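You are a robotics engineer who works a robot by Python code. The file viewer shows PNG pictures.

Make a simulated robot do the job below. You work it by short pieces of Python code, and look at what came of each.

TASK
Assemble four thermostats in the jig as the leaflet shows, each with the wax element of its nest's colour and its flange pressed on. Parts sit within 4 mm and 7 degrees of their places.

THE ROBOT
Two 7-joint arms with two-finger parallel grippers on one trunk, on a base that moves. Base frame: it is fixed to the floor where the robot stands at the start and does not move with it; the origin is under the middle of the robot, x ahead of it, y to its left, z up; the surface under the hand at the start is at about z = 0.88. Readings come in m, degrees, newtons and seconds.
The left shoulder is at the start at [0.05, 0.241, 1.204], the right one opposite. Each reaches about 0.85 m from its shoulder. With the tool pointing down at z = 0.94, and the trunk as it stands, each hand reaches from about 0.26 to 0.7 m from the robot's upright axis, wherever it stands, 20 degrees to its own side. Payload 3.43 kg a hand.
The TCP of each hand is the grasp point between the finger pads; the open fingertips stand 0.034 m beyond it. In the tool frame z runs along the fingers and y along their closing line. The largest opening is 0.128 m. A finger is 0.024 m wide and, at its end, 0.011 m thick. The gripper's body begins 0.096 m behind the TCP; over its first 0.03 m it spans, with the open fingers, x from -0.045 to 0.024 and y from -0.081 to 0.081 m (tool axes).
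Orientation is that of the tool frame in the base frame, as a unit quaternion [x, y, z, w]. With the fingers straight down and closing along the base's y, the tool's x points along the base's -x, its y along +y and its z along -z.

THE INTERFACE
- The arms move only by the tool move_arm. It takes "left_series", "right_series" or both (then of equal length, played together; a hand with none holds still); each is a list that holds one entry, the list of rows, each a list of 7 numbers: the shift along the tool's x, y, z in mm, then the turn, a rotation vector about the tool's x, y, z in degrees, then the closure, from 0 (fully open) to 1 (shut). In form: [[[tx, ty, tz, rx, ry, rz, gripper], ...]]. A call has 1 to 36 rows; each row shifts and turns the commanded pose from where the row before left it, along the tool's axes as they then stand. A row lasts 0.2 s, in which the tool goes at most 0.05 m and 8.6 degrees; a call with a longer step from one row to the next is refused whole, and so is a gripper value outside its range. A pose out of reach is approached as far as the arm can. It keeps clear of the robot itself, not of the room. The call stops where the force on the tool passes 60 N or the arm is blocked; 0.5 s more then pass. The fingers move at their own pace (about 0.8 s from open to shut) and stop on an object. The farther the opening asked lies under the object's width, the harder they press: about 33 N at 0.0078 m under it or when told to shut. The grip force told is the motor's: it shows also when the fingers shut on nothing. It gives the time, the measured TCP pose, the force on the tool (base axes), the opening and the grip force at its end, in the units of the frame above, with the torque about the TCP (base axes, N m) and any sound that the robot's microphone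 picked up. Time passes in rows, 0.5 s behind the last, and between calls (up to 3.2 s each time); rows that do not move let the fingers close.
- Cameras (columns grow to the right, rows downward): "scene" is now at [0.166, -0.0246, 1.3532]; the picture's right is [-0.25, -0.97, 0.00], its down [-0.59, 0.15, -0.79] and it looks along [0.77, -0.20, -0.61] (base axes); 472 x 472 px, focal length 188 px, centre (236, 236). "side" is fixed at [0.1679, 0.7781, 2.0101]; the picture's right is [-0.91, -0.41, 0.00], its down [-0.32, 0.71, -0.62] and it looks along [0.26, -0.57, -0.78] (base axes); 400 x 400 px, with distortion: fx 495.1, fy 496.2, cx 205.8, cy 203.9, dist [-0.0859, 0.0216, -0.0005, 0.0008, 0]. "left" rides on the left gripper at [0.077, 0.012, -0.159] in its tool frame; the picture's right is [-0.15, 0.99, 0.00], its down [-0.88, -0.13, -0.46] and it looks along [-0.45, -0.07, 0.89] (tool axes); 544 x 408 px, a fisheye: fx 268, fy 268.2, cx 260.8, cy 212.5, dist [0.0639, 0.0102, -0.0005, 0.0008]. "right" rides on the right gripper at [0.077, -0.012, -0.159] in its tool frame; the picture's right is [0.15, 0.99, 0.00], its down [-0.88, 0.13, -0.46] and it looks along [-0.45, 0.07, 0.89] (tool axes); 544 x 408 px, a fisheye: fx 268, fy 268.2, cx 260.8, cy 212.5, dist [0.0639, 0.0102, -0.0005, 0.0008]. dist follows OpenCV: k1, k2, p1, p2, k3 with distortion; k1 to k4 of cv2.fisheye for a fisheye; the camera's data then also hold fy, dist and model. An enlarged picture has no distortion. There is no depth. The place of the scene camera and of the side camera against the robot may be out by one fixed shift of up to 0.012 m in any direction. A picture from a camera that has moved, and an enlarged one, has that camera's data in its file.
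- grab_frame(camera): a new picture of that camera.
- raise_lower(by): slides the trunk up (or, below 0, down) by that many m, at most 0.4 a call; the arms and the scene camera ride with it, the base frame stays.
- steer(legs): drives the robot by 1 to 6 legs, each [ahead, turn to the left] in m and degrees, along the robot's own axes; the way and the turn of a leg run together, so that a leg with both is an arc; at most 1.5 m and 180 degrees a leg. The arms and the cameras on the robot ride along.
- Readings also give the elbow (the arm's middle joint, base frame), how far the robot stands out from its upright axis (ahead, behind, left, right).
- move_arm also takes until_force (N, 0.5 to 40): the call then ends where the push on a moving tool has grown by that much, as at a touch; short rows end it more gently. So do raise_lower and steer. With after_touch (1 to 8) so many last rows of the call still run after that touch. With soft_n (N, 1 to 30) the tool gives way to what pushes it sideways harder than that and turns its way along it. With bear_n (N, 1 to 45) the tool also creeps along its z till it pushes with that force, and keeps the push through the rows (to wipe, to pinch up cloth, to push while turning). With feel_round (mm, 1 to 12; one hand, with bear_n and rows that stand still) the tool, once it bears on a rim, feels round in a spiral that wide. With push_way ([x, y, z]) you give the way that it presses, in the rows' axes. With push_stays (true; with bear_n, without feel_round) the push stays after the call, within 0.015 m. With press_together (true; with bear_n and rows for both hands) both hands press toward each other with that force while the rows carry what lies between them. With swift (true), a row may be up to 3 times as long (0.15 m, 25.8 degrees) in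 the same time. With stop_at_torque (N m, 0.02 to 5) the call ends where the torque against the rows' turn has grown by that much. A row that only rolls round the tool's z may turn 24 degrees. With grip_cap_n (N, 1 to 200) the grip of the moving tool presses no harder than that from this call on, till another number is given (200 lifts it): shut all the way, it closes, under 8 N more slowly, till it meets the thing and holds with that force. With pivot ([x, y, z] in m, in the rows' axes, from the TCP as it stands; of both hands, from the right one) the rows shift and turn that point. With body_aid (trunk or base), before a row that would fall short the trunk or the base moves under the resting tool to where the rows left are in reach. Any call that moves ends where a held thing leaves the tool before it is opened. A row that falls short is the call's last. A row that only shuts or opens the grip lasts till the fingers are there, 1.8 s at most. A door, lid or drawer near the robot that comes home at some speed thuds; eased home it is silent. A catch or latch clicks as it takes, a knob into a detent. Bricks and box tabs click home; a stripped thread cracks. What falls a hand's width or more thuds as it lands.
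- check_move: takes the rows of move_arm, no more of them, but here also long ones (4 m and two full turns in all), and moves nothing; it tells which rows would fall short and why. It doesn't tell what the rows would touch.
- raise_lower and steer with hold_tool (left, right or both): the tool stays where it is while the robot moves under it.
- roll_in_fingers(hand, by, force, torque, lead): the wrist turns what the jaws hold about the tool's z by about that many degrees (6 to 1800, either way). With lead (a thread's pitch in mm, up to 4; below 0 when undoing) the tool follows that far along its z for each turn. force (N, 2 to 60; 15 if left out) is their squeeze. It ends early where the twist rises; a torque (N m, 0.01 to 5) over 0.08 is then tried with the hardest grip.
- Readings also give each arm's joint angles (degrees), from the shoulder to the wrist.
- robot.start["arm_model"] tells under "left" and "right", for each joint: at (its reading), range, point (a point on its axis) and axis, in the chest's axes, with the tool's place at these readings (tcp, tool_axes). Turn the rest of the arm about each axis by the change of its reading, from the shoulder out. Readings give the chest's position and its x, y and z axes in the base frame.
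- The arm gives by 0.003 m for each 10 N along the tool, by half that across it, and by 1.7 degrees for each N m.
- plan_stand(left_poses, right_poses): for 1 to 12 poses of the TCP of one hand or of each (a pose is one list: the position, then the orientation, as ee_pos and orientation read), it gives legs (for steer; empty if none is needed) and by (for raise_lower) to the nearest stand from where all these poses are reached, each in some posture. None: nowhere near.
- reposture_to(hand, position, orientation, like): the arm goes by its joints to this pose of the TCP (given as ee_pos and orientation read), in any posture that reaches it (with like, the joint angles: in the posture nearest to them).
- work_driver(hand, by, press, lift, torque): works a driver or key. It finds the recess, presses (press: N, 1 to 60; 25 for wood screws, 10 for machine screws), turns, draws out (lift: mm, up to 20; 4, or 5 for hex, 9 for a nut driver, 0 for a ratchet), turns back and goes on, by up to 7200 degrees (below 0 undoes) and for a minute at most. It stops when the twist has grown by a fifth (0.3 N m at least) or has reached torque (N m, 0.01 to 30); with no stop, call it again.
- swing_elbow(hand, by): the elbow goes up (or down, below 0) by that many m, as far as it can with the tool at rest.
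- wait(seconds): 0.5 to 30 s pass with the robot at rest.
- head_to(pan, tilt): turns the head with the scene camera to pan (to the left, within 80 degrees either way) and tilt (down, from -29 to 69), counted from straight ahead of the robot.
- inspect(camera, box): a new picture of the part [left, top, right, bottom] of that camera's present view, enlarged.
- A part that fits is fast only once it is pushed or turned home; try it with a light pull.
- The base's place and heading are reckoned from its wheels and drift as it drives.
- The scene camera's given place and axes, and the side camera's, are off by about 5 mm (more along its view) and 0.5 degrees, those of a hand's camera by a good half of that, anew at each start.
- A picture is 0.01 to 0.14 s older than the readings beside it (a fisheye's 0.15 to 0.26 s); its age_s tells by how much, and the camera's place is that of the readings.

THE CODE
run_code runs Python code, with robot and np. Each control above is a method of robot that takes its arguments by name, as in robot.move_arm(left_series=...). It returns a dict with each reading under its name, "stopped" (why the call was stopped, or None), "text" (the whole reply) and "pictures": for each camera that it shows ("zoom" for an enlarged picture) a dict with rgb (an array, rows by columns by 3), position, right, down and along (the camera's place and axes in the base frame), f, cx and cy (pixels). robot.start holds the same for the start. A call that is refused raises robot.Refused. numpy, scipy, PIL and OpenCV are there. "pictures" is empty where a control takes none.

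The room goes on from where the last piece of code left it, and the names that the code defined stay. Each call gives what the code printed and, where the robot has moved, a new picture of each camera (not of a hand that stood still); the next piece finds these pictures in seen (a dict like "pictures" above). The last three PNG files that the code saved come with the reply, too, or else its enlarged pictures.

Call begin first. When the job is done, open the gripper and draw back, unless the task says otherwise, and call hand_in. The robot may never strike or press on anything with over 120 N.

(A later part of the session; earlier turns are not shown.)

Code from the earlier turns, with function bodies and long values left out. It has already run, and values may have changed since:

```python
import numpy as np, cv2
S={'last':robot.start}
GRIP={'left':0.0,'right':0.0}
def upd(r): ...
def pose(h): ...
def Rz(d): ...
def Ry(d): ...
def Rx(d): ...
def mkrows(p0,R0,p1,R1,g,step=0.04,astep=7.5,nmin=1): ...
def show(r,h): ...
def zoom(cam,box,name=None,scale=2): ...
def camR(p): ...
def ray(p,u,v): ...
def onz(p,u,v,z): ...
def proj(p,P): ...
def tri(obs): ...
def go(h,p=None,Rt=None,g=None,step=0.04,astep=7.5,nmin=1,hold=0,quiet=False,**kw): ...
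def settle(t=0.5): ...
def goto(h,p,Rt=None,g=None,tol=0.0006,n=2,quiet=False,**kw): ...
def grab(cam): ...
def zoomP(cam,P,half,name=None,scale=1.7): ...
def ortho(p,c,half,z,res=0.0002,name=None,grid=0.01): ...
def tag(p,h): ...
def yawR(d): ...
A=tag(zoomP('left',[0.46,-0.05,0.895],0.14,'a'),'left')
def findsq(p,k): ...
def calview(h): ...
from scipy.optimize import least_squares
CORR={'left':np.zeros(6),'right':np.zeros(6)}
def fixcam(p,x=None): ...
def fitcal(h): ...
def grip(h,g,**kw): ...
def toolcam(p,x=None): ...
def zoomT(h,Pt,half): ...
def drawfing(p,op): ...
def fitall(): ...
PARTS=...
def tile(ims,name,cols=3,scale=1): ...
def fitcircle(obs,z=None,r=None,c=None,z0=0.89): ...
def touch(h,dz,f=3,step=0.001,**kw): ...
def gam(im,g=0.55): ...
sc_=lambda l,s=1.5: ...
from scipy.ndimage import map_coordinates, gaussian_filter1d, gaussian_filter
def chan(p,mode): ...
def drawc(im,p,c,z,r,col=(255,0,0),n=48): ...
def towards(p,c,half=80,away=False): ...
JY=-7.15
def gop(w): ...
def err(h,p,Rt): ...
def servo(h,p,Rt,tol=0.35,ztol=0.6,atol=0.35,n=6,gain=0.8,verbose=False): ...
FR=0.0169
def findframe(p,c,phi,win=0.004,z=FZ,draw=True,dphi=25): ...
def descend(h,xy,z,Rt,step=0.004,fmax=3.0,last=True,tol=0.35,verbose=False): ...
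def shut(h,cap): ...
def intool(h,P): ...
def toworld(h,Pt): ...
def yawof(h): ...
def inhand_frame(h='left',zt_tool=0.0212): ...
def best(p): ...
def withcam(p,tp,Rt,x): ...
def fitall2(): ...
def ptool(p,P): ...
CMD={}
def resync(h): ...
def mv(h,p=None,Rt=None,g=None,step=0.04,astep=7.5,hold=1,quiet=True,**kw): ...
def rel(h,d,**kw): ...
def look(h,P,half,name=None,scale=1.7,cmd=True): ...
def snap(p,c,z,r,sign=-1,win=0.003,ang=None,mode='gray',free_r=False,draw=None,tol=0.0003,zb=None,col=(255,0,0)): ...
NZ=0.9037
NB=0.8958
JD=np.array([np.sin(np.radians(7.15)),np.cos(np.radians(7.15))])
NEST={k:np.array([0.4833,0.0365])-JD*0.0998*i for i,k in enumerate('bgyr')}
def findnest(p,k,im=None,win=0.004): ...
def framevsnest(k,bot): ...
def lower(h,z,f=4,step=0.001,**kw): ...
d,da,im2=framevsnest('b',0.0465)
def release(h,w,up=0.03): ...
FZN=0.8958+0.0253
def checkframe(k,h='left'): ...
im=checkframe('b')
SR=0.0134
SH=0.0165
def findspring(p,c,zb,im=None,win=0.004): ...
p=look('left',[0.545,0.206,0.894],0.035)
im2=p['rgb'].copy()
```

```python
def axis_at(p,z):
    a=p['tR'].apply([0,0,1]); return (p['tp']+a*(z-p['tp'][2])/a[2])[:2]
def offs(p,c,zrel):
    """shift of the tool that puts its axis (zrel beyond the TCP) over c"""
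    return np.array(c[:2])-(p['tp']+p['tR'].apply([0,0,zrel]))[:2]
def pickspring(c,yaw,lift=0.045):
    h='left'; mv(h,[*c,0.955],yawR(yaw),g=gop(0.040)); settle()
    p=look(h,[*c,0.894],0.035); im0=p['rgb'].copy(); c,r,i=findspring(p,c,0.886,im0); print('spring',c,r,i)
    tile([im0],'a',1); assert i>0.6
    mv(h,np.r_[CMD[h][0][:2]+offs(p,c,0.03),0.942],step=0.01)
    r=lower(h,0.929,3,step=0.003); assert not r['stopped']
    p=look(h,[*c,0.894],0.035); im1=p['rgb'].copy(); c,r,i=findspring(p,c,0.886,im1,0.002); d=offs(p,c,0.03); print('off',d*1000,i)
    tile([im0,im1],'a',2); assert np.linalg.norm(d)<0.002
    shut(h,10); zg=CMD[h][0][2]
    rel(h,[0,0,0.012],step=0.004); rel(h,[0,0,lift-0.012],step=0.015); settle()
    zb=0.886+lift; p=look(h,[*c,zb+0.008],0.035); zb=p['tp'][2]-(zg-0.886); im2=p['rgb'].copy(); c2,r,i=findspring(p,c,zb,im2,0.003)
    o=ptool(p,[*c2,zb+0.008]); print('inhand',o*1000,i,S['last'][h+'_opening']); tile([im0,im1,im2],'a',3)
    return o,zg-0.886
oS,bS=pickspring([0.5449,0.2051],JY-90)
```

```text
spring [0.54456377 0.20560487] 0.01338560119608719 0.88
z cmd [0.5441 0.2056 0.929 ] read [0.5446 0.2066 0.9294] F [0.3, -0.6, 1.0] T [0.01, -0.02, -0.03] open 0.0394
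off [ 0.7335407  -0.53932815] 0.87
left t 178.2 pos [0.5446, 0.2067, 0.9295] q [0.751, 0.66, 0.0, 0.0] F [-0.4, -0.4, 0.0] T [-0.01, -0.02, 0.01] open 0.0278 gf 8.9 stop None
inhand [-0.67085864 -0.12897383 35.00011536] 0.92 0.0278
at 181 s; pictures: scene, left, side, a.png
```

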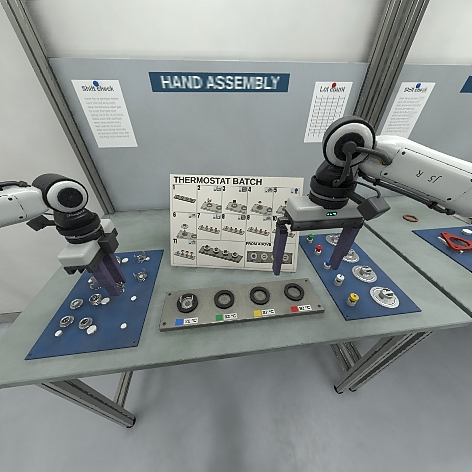

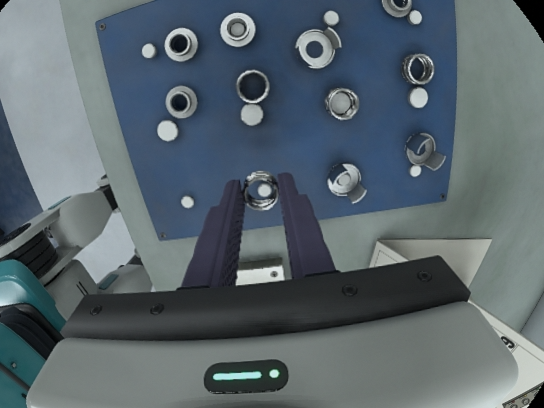

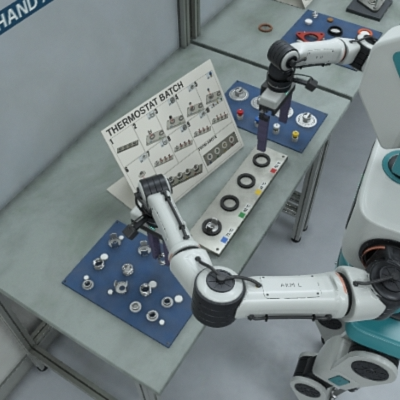

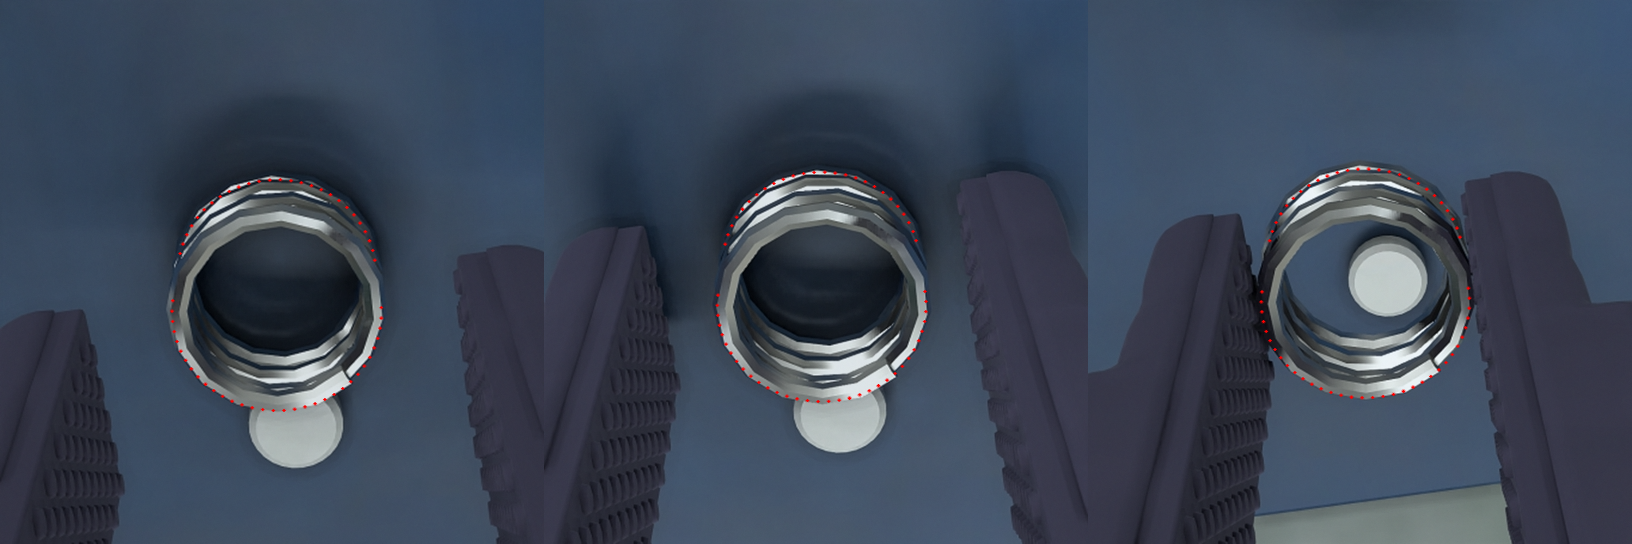

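```python
def align(h,k,o,z,n=2,yaw=None,name='a'):
    """hover at TCP height z and bring the held part's centre (tool point o) over nest k"""
    ims=[]
    for i in range(n):
        settle(); p=look(h,[*NEST[k],0.915],0.045); im=p['rgb'].copy()
        nc,nr,ni=findnest(p,k,im); P=p['tp']+p['tR'].apply(o); d=nc-P[:2]
        drawc(im,p,nc,FZN,FR,(0,255,0)); ims.append(im)
        print('nest',nc.round(4),ni,'d',(d*1000).round(2),'tilt',np.degrees(p['tR'].apply([0,0,1])[:2]).round(2))
        assert ni>0.25 and np.linalg.norm(d)<0.005
        mv(h,np.r_[CMD[h][0][:2]+d,z[i]],step=0.005)
    tile(ims,name,len(ims)); return ims
mv('left',[*NEST['b'],0.985],yawR(JY-90))
ims=align('left','b',oS,[0.972,0.967])
```

```text
nest [0.4836 0.0353] 0.51 d [ 0.91 -0.49] tilt [0.06 0.01]
nest [0.4845 0.0374] 0.36 d [0.55 1.7 ] tilt [0.07 0.01]
at 185 s; pictures: scene, left, side, a.png
```

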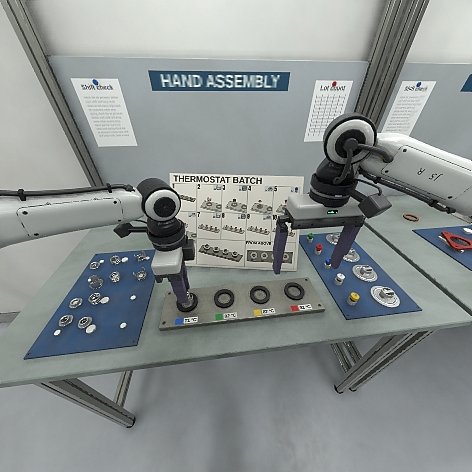

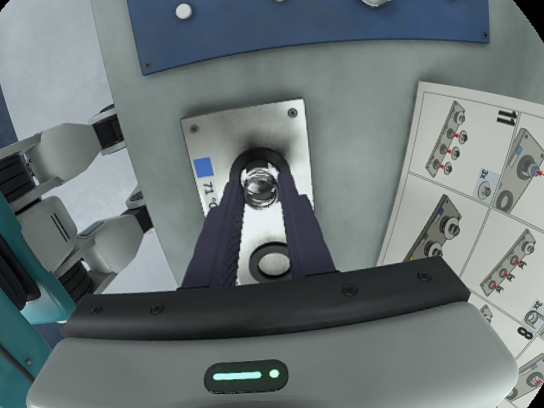

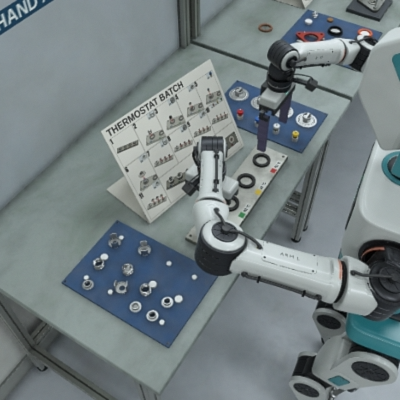

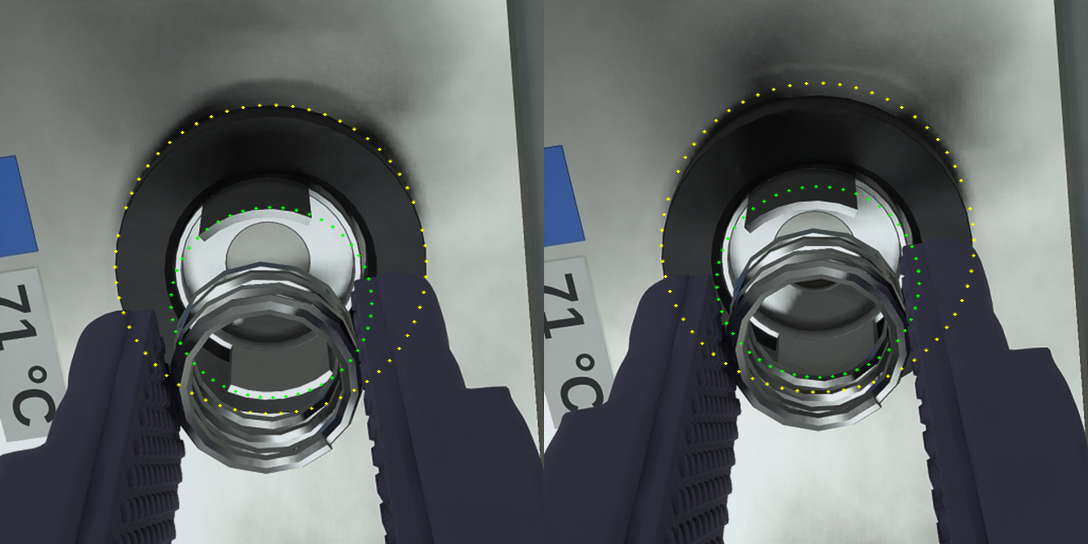

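```python
JX=np.array([JD[1],-JD[0]])
SQ={k:[*(np.array([0.4358,0.0585])-JD*0.0998*i),0.896] for i,k in enumerate('bgyr')}
def sqpos(h,k,ref=None):
    p=look(h,SQ[k],0.03)
    if ref is not None: p=withcam(p,ref['tp'],ref['tR'],CORR[h])
    f=findsq(p,k)
    if f is None: return None,0
    return onz(p,*f[0],0.896)[:2],f[1]
for k in 'ry':
    p=look('right',[*NEST[k],0.9],0.04); im=p['rgb'].copy(); nc,nr,ni=findnest(p,k,im); s,a=sqpos('right',k,p)
    print(k,nc,ni,s,a,((nc-s)@JX*1000).round(2),((nc-s)@JD*1000).round(2))
pa=withcam(A,*best(A),CORR['left'])
for k in 'bgy':
    nc,nr,ni=findnest(pa,k); f=findsq(pa,k); s=onz(pa,*f[0],0.896)[:2]; print(k,nc,ni,s,f[1],((nc-s)@JX*1000).round(2),((nc-s)@JD*1000).round(2))
p=look('left',[*NEST['b'],0.915],0.04); s,a=sqpos('left','b',p); nc=s+0.050*JX-0.016*JD; print(s,a,nc,(nc-(p['tp']+p['tR'].apply(oS))[:2])*1000)
im2=p['rgb'].copy(); drawc(im2,p,nc,FZN,FR,(0,255,0)); drawc(im2,p,nc,NZ,0.0279,(255,255,0)); tile([im,im2],'a',2,1.2)
```

```text
r [ 0.44519844 -0.26279234] 0.8 [ 0.3979681  -0.23992592] 286.7959561202746 49.71 -16.81
y [ 0.4571581  -0.16425011] 0.66 [ 0.41007639 -0.14115426] 286.9445475848059 49.59 -17.06
b [0.48361726 0.03543475] 0.92 [0.43620286 0.05850259] 284.24569474623104 49.92 -16.99
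g [ 0.47117619 -0.06357915] 0.89 [ 0.42379208 -0.04060555] 289.20112412237677 49.88 -16.9
y [ 0.45879026 -0.16255722] 0.67 [ 0.41138633 -0.13976277] 285.6342315249165 49.87 -16.72
[0.43675614 0.05914427] 285.27320678738965 [0.48437585 0.03704532] [-0.06636707 -0.03472696]
at 185 s; pictures: a.png
```

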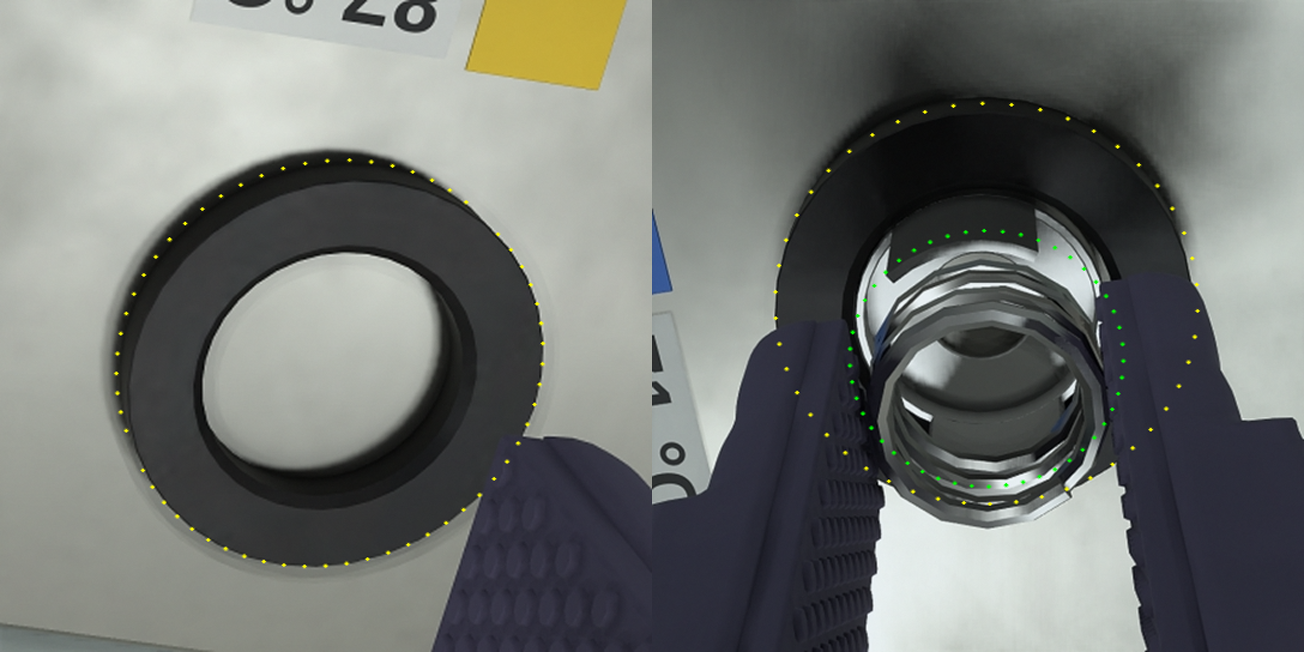

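```python
NEST={k:np.array(SQ[k][:2])+0.0499*JX-0.017*JD for k in 'bgyr'}
def nestpos(h,k,half=0.04,zc=0.915):
    p=look(h,[*NEST[k],zc],half); s,a=sqpos(h,k,p)
    assert s is not None and 270<a<300,('square',a)
    return p,s+0.0499*JX-0.017*JD
def align(h,k,o,z,name='a',bias=(0,0)):
    ims=[]
    for zz in z:
        settle(); p,nc=nestpos(h,k); im=p['rgb'].copy()
        P=p['tp']+p['tR'].apply(o); d=nc+np.array(bias)-P[:2]
        drawc(im,p,nc,FZN,FR,(0,255,0)); drawc(im,p,nc,NZ,0.0279,(255,255,0)); ims.append(im)
        print('nest',nc.round(4),'d',(d*1000).round(2),'tilt',np.degrees(p['tR'].apply([0,0,1])[:2]).round(2))
        assert np.linalg.norm(d)<0.005
        mv(h,np.r_[CMD[h][0][:2]+d,zz],step=0.005)
    tile(ims,name,len(ims)); return ims
ims=align('left','b',oS,[0.9695,0.967])
r=lower('left',0.936,3)
p=look('left',[*NEST['b'],0.91],0.04); tile(ims+[p['rgb']],'a',3)
```

```text
nest [0.4834 0.0353] d [-1.06 -1.75] tilt [ 0.08 -0.02]
nest [0.4828 0.0356] d [-0.72  0.05] tilt [0.06 0.03]
STOP stopped in row 30 (left hand): the force on the tool changed by as much as was asked; the commanded pose now l | [0.4815 0.0345 0.9413] [-0.2, -1.0, 0.3]
z cmd [0.4822 0.035  0.9411] read [0.4815 0.0345 0.9413] F [-0.7, 0.3, 0.3] T [-0.03, 0.0, 0.03] open 0.0278
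at 194 s; pictures: scene, left, side, a.png
```

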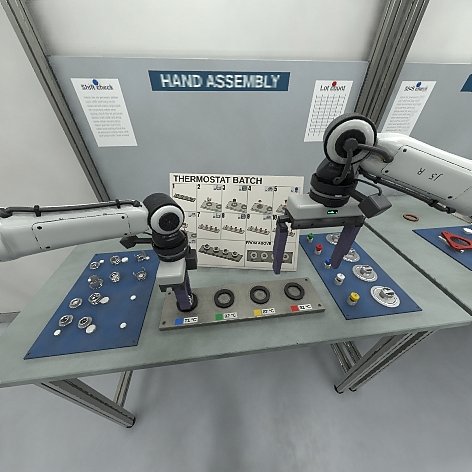

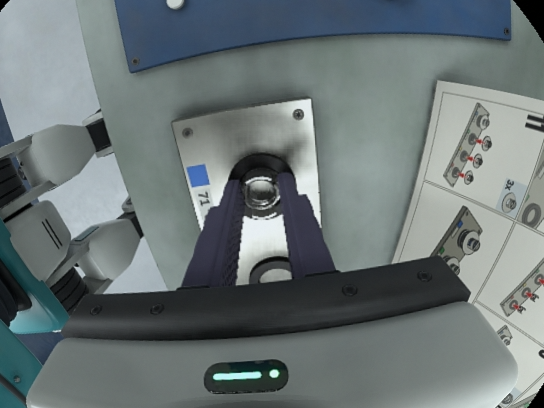

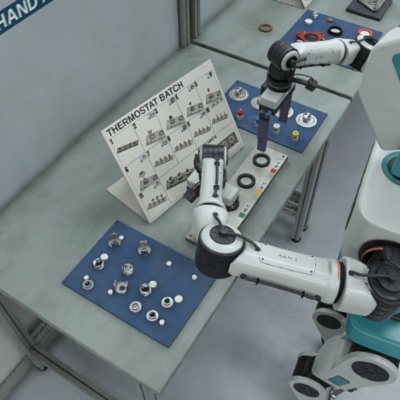

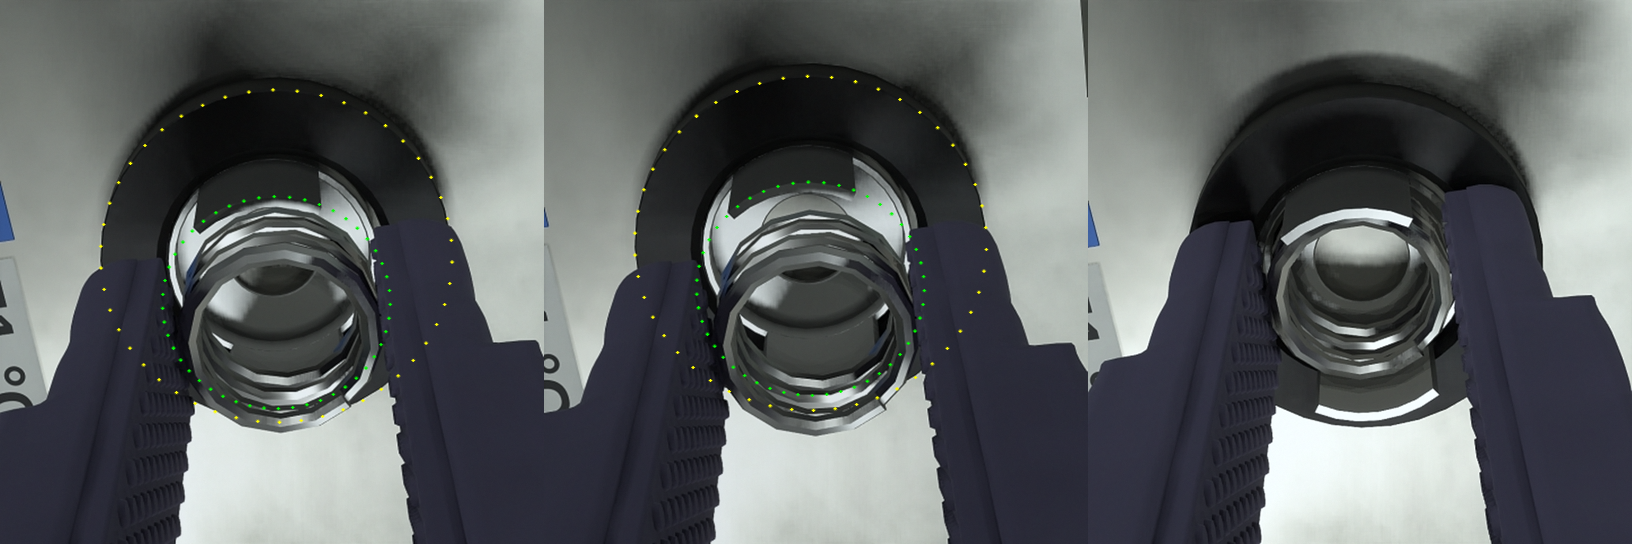

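```python
release('left',0.040,0.04)
im=checkframe('b')
zs=zoomP('scene',[*NEST['b'],0.91],0.04)
def finddisc(p,c,zb,im=None,win=0.004):
    c1,r1,i1=snap(p,c,zb+0.0042,0.0146,-1,win=win,mode='notblue',draw=im)
    c2,r2,i2=snap(p,c1,zb+0.0121,0.00995,0,win=0.001,draw=im,col=(0,255,0))
    return c1,i1,c2,i2
mv('left',[0.49,0.17,0.985]); mv('left',[0.4942,0.289,0.955],g=gop(0.036)); settle()
p=look('left',[0.4942,0.289,0.894],0.03); im2=p['rgb'].copy(); print(finddisc(p,[0.4942,0.289],0.886,im2))
tile([im,zs['rgb'],im2],'a',3)
```

```text
b frame-nest mm [-0.45 -0.15] yaw err 0.0 1.97 nest [0.4826227  0.03422901] 0.73
(array([0.49379108, 0.28759135]), np.float64(1.0), array([0.49384143, 0.28772775]), np.float64(0.98))
at 201 s; pictures: scene, left, side, a.png
```

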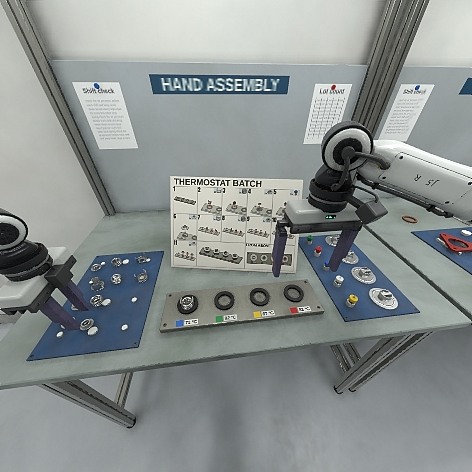

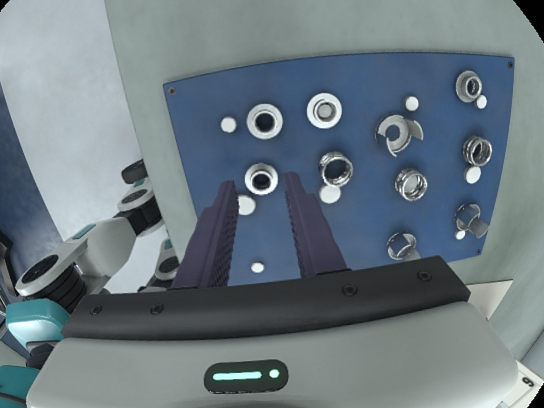

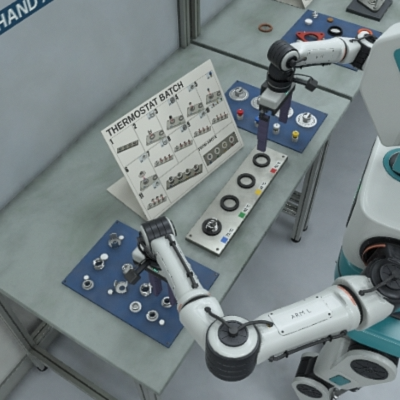

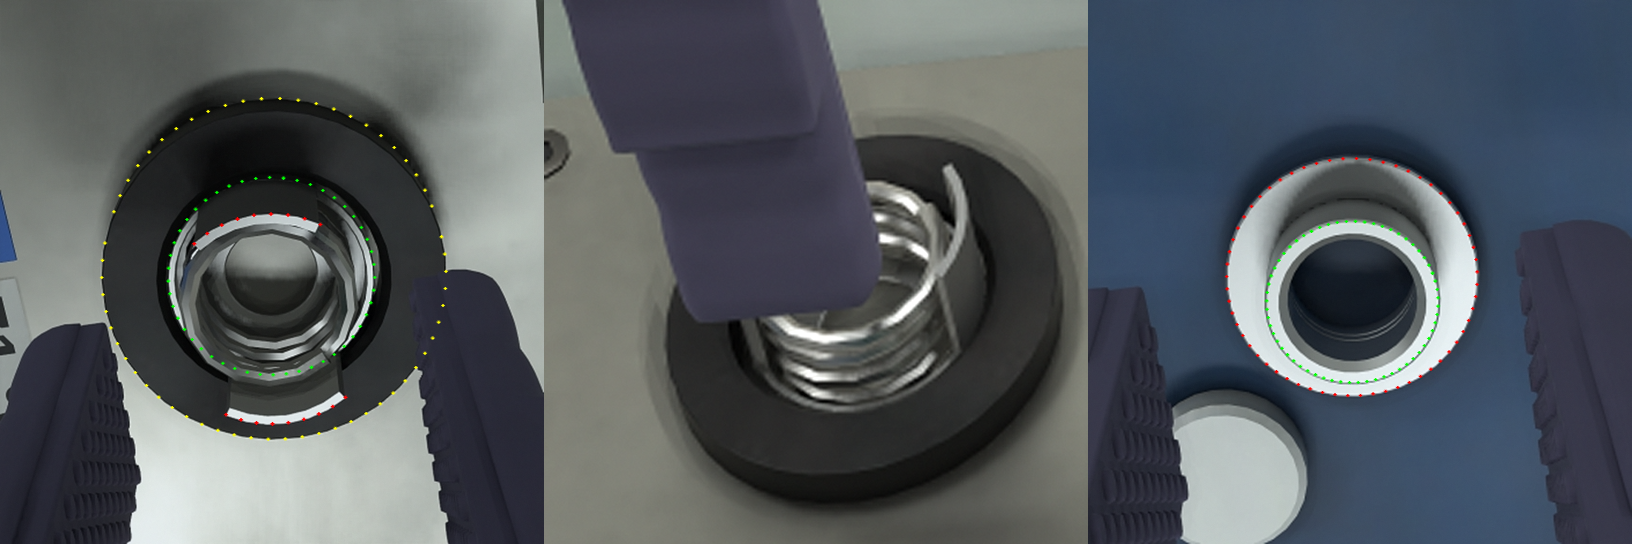

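```python
def pickdisc(c,yaw,lift=0.045,zg=0.927):
    h='left'; mv(h,[*c,0.955],yawR(yaw),g=gop(0.034)); settle()
    p=look(h,[*c,0.894],0.03); im0=p['rgb'].copy(); c1,i1,c2,i2=finddisc(p,c,0.886,im0); c=(c1+c2)/2; print('disc',c,i1,i2)
    tile([im0],'a',1); assert i1>0.6
    mv(h,np.r_[CMD[h][0][:2]+offs(p,c,0.03),0.938],step=0.01); settle()
    p=look(h,[*c,0.894],0.03); im0=p['rgb'].copy(); c1,i1,c2,i2=finddisc(p,c,0.886,im0,0.002); c=(c1+c2)/2; d=offs(p,c,0.03); print('off',d*1000,i1,i2)
    tile([im0],'a',1); assert i1>0.6 and np.linalg.norm(d)<0.002
    mv(h,np.r_[CMD[h][0][:2]+d,0.935],step=0.01)
    r=lower(h,zg,3,step=0.002); assert not r['stopped']
    p=look(h,[*c,0.894],0.03); im1=p['rgb'].copy(); c1,i1,c2,i2=finddisc(p,c,0.886,im1,0.002); c=(c1+c2)/2; d=offs(p,c,0.03); print('off',d*1000,i1,i2)
    tile([im0,im1],'a',2); assert np.linalg.norm(d)<0.002
    shut(h,10)
    rel(h,[0,0,0.012],step=0.004); rel(h,[0,0,lift-0.012],step=0.015); settle()
    p=look(h,[*c,0.894+lift],0.03); zb=p['tp'][2]-(zg-0.886); im2=p['rgb'].copy(); c1,i1,c2,i2=finddisc(p,c,zb,im2,0.003)
    o=ptool(p,[*c1,zb+0.004]); print('inhand',o*1000,ptool(p,[*c2,zb+0.012])*1000,i1,i2,S['last'][h+'_opening']); tile([im0,im1,im2],'a',3)
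    return o
oD=pickdisc([0.4938,0.2877],-135)
```

```text
disc [0.49387791 0.28806532] 1.0 0.94
off [ 0.21132153 -0.12251584] 1.0 0.98
z cmd [0.4945 0.2879 0.927 ] read [0.4942 0.2901 0.9261] F [0.0, -0.4, 0.0] T [0.02, 0.01, -0.01] open 0.0338
off [-0.02523646 -0.71166323] 1.0 0.8
left t 208.9 pos [0.4942, 0.29, 0.9262] q [0.923, 0.386, 0.0, 0.0] F [0.1, -0.3, -0.2] T [-0.02, -0.01, -0.04] open 0.0193 gf 9.2 stop None
inhand [-0.66988551 -0.13563336 37.00100583] [-0.53404175  0.1139578  29.00090396] 0.51 0.78 0.0193
at 211 s; pictures: scene, left, side, a.png
```

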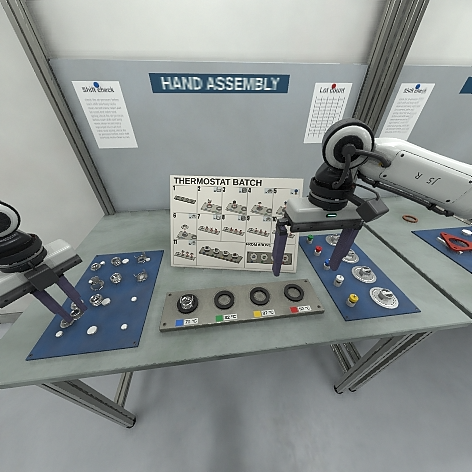

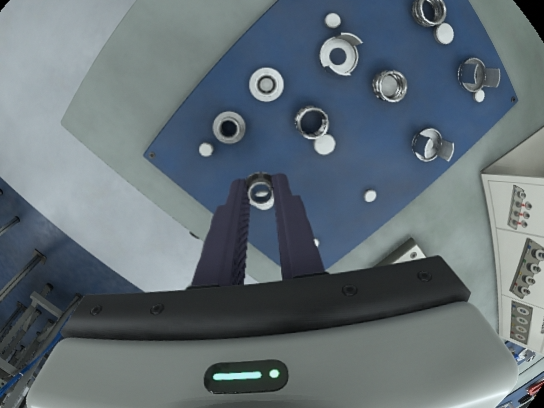

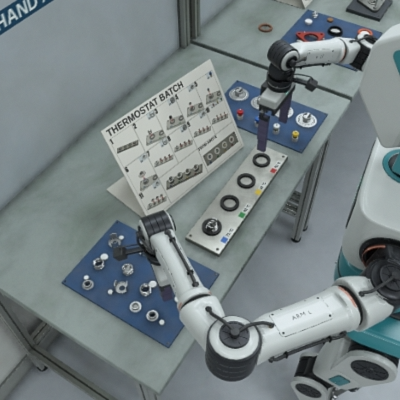

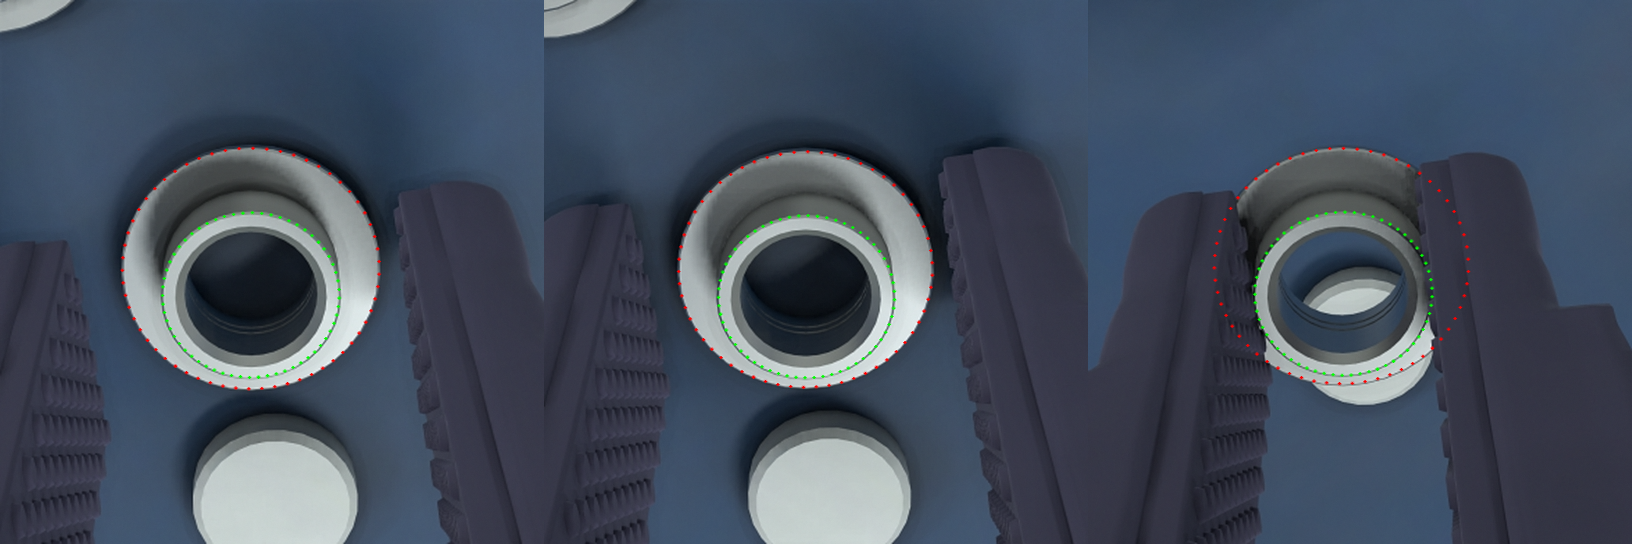

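```python
oD=np.array([-0.0006,0,0.037])
mv('left',[0.49,0.17,0.985],yawR(JY-90)); mv('left',[*NEST['b'],0.98])
ims=align('left','b',oD,[0.970,0.966,0.9635])
r=lower('left',0.948,2.5)
p,nc=nestpos('left','b'); zs=zoomP('scene',[*NEST['b'],0.915],0.035); print((nc-(p['tp']+p['tR'].apply(oD))[:2])*1000); tile([ims[-1],p['rgb'],zs['rgb']],'a',3)
```

```text
nest [0.483  0.0344] d [ 0.29 -0.87] tilt [-0.08  0.07]
nest [0.4829 0.0344] d [-0.36  0.08] tilt [-0.1  -0.08]
nest [0.4828 0.0343] d [-0.31  0.01] tilt [-0.11  0.01]
STOP stopped in row 14 (left hand): the force on the tool changed by as much as was asked; the commanded pose now l | [0.4841 0.0347 0.9523] [-0.1, 0.3, 0.9]
z cmd [0.4837 0.0352 0.9524] read [0.4841 0.0347 0.9523] F [0.1, 0.6, 0.6] T [0.0, 0.0, -0.03] open 0.0193
[0.16097711 0.12666653]
at 222 s; pictures: scene, left, side, a.png
```

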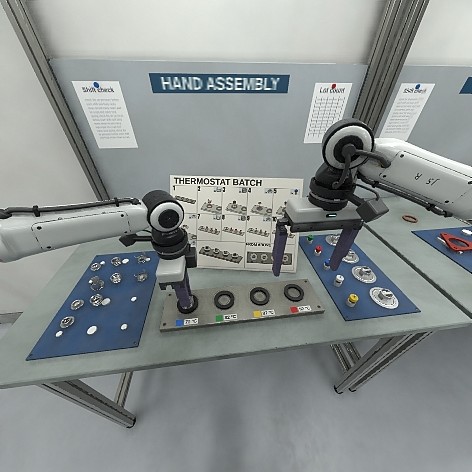

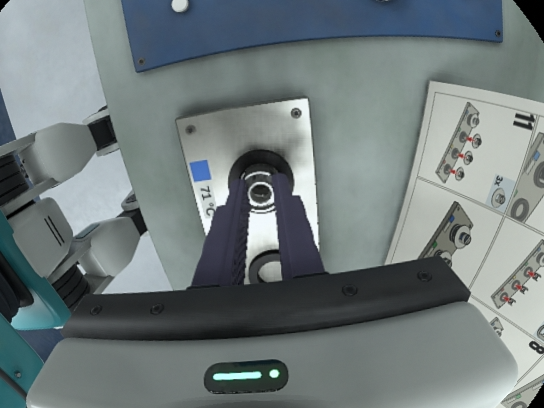

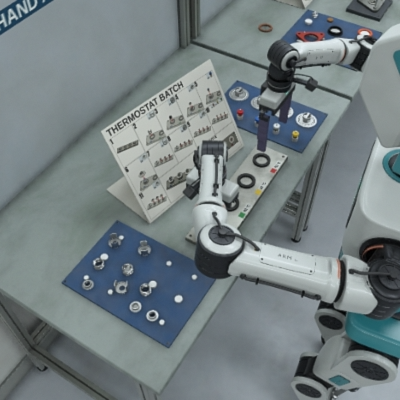

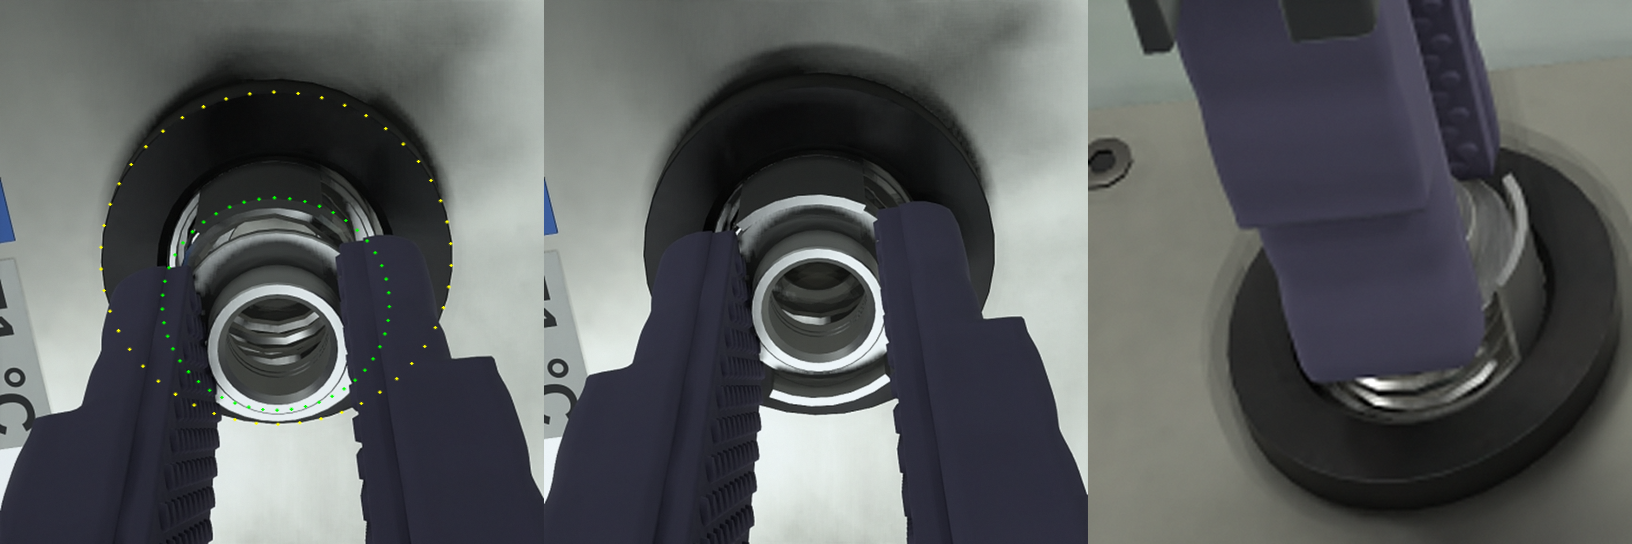

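```python
release('left',0.032,0.03)
def checkdisc(k,h='left'):
    p,nc=nestpos(h,k); c,ph,s,im=findframe(p,nc,JY+90,z=FZN,win=0.002,dphi=20)
    c2,r2,i2=snap(p,nc,0.9114+0.0121,0.00995,0,win=0.002,draw=im,col=(0,255,255))
    print(k,'frame',((c-nc)*1000).round(2),'yaw err',round(ph-JY-90,1),s,'hub',((c2-nc)*1000).round(2),i2); return im
im=checkdisc('b')
mv('left',[0.50,0.26,1.04],yawR(-60))
zs=zoomP('scene',[*NEST['b'],0.915],0.04)
mv('right',[0.53,-0.45,1.07],yawR(-7)); settle()
MR=look('right',[0.49,-0.455,0.885],0.17)
tile([im,zs['rgb']],'b',2)
ortho(MR,[0.48,-0.455],(0.15,0.11),0.89,res=0.0003,name='a',grid=0.02)
```

```text
b frame [-0.75  0.  ] yaw err 0.2 1.9 hub [-0.34 -0.38] 0.62
at 229 s; pictures: scene, right, left, side, b.png, a.png
```

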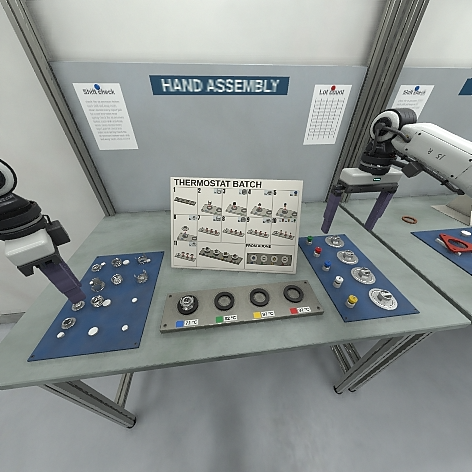

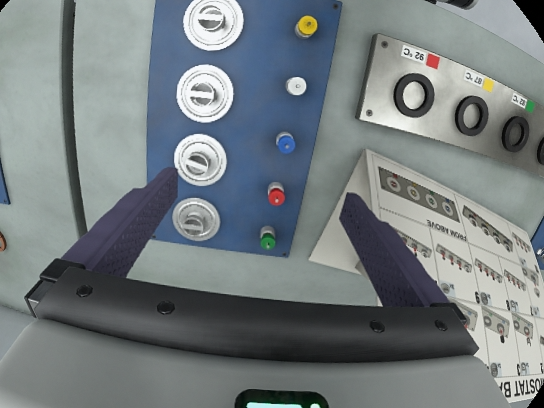

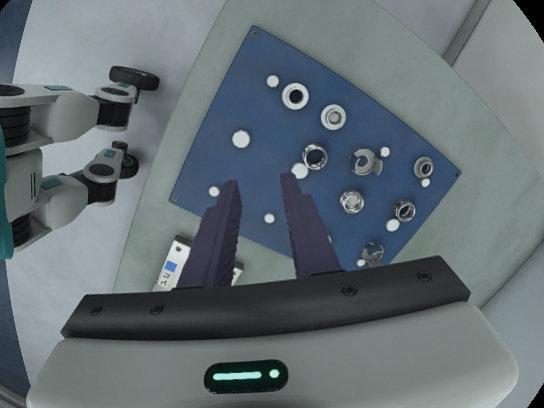

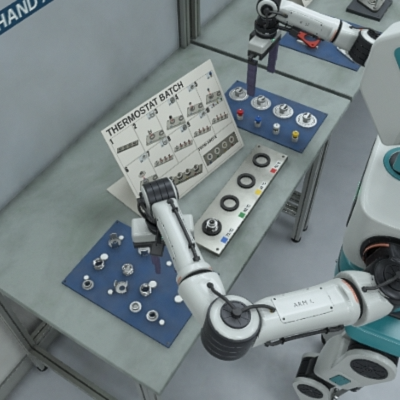

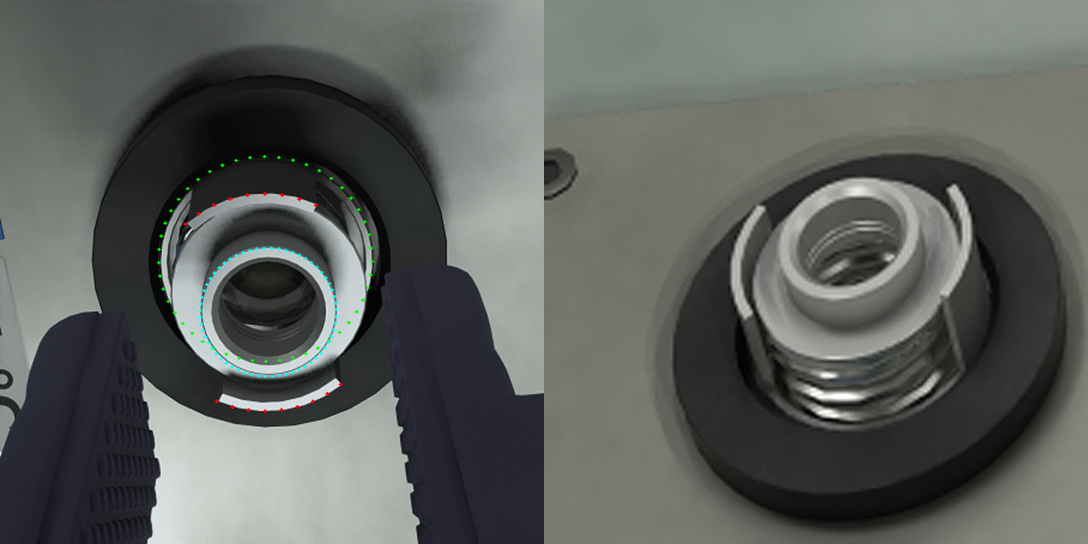

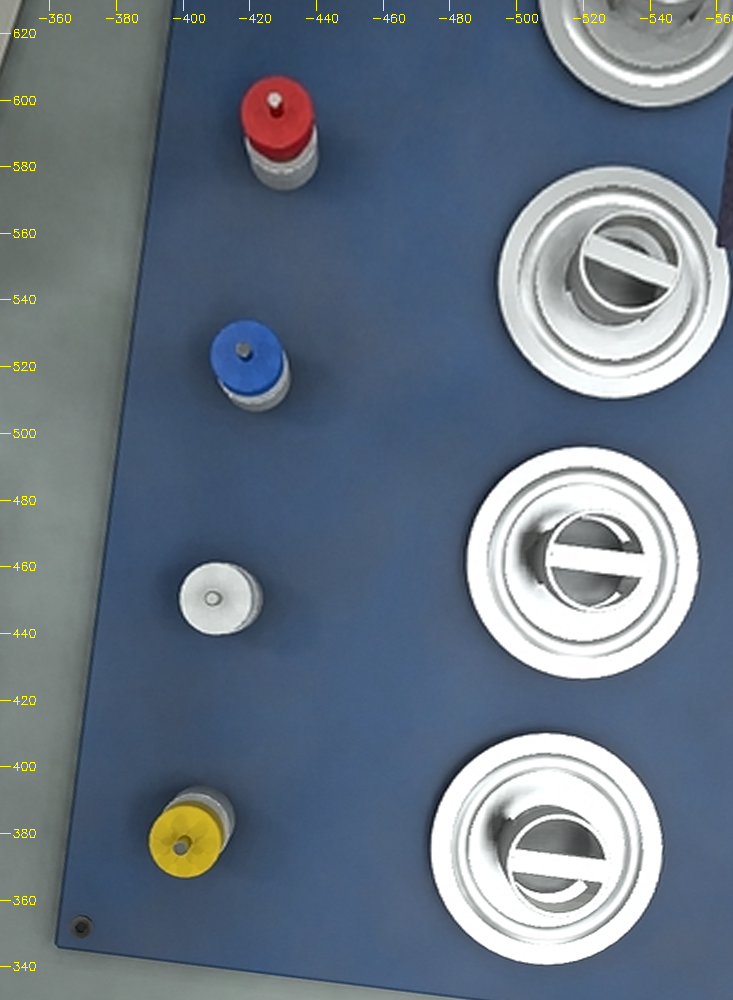

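```python
PARTS.update(Wy=[0.383,-0.405],Ww=[0.451,-0.413],Wb=[0.517,-0.422],Wr=[0.583,-0.430],Wg=[0.650,-0.438],L1=[0.376,-0.509],L2=[0.461,-0.520],L3=[0.545,-0.529],L4=[0.630,-0.539])
mv('right',[0.48,-0.47,1.02],yawR(-7)); settle()
W1={k:look('right',[*PARTS[k],0.90],0.028 if k[0]=='W' else 0.042) for k in ('Wy','Ww','Wb','L1','L2')}
mv('right',[0.38,-0.46,1.01],Ry(-42)*yawR(-7)); settle()
W2={k:look('right',[*PARTS[k],0.90],0.028 if k[0]=='W' else 0.042) for k in ('Wy','Ww','Wb','L1','L2')}
tile([W1[k]['rgb'] for k in ('Wy','L1','L2')]+[W2[k]['rgb'] for k in ('Wy','L1','L2')],'a')
```

```text
at 232 s; pictures: scene, right, side, a.png
```

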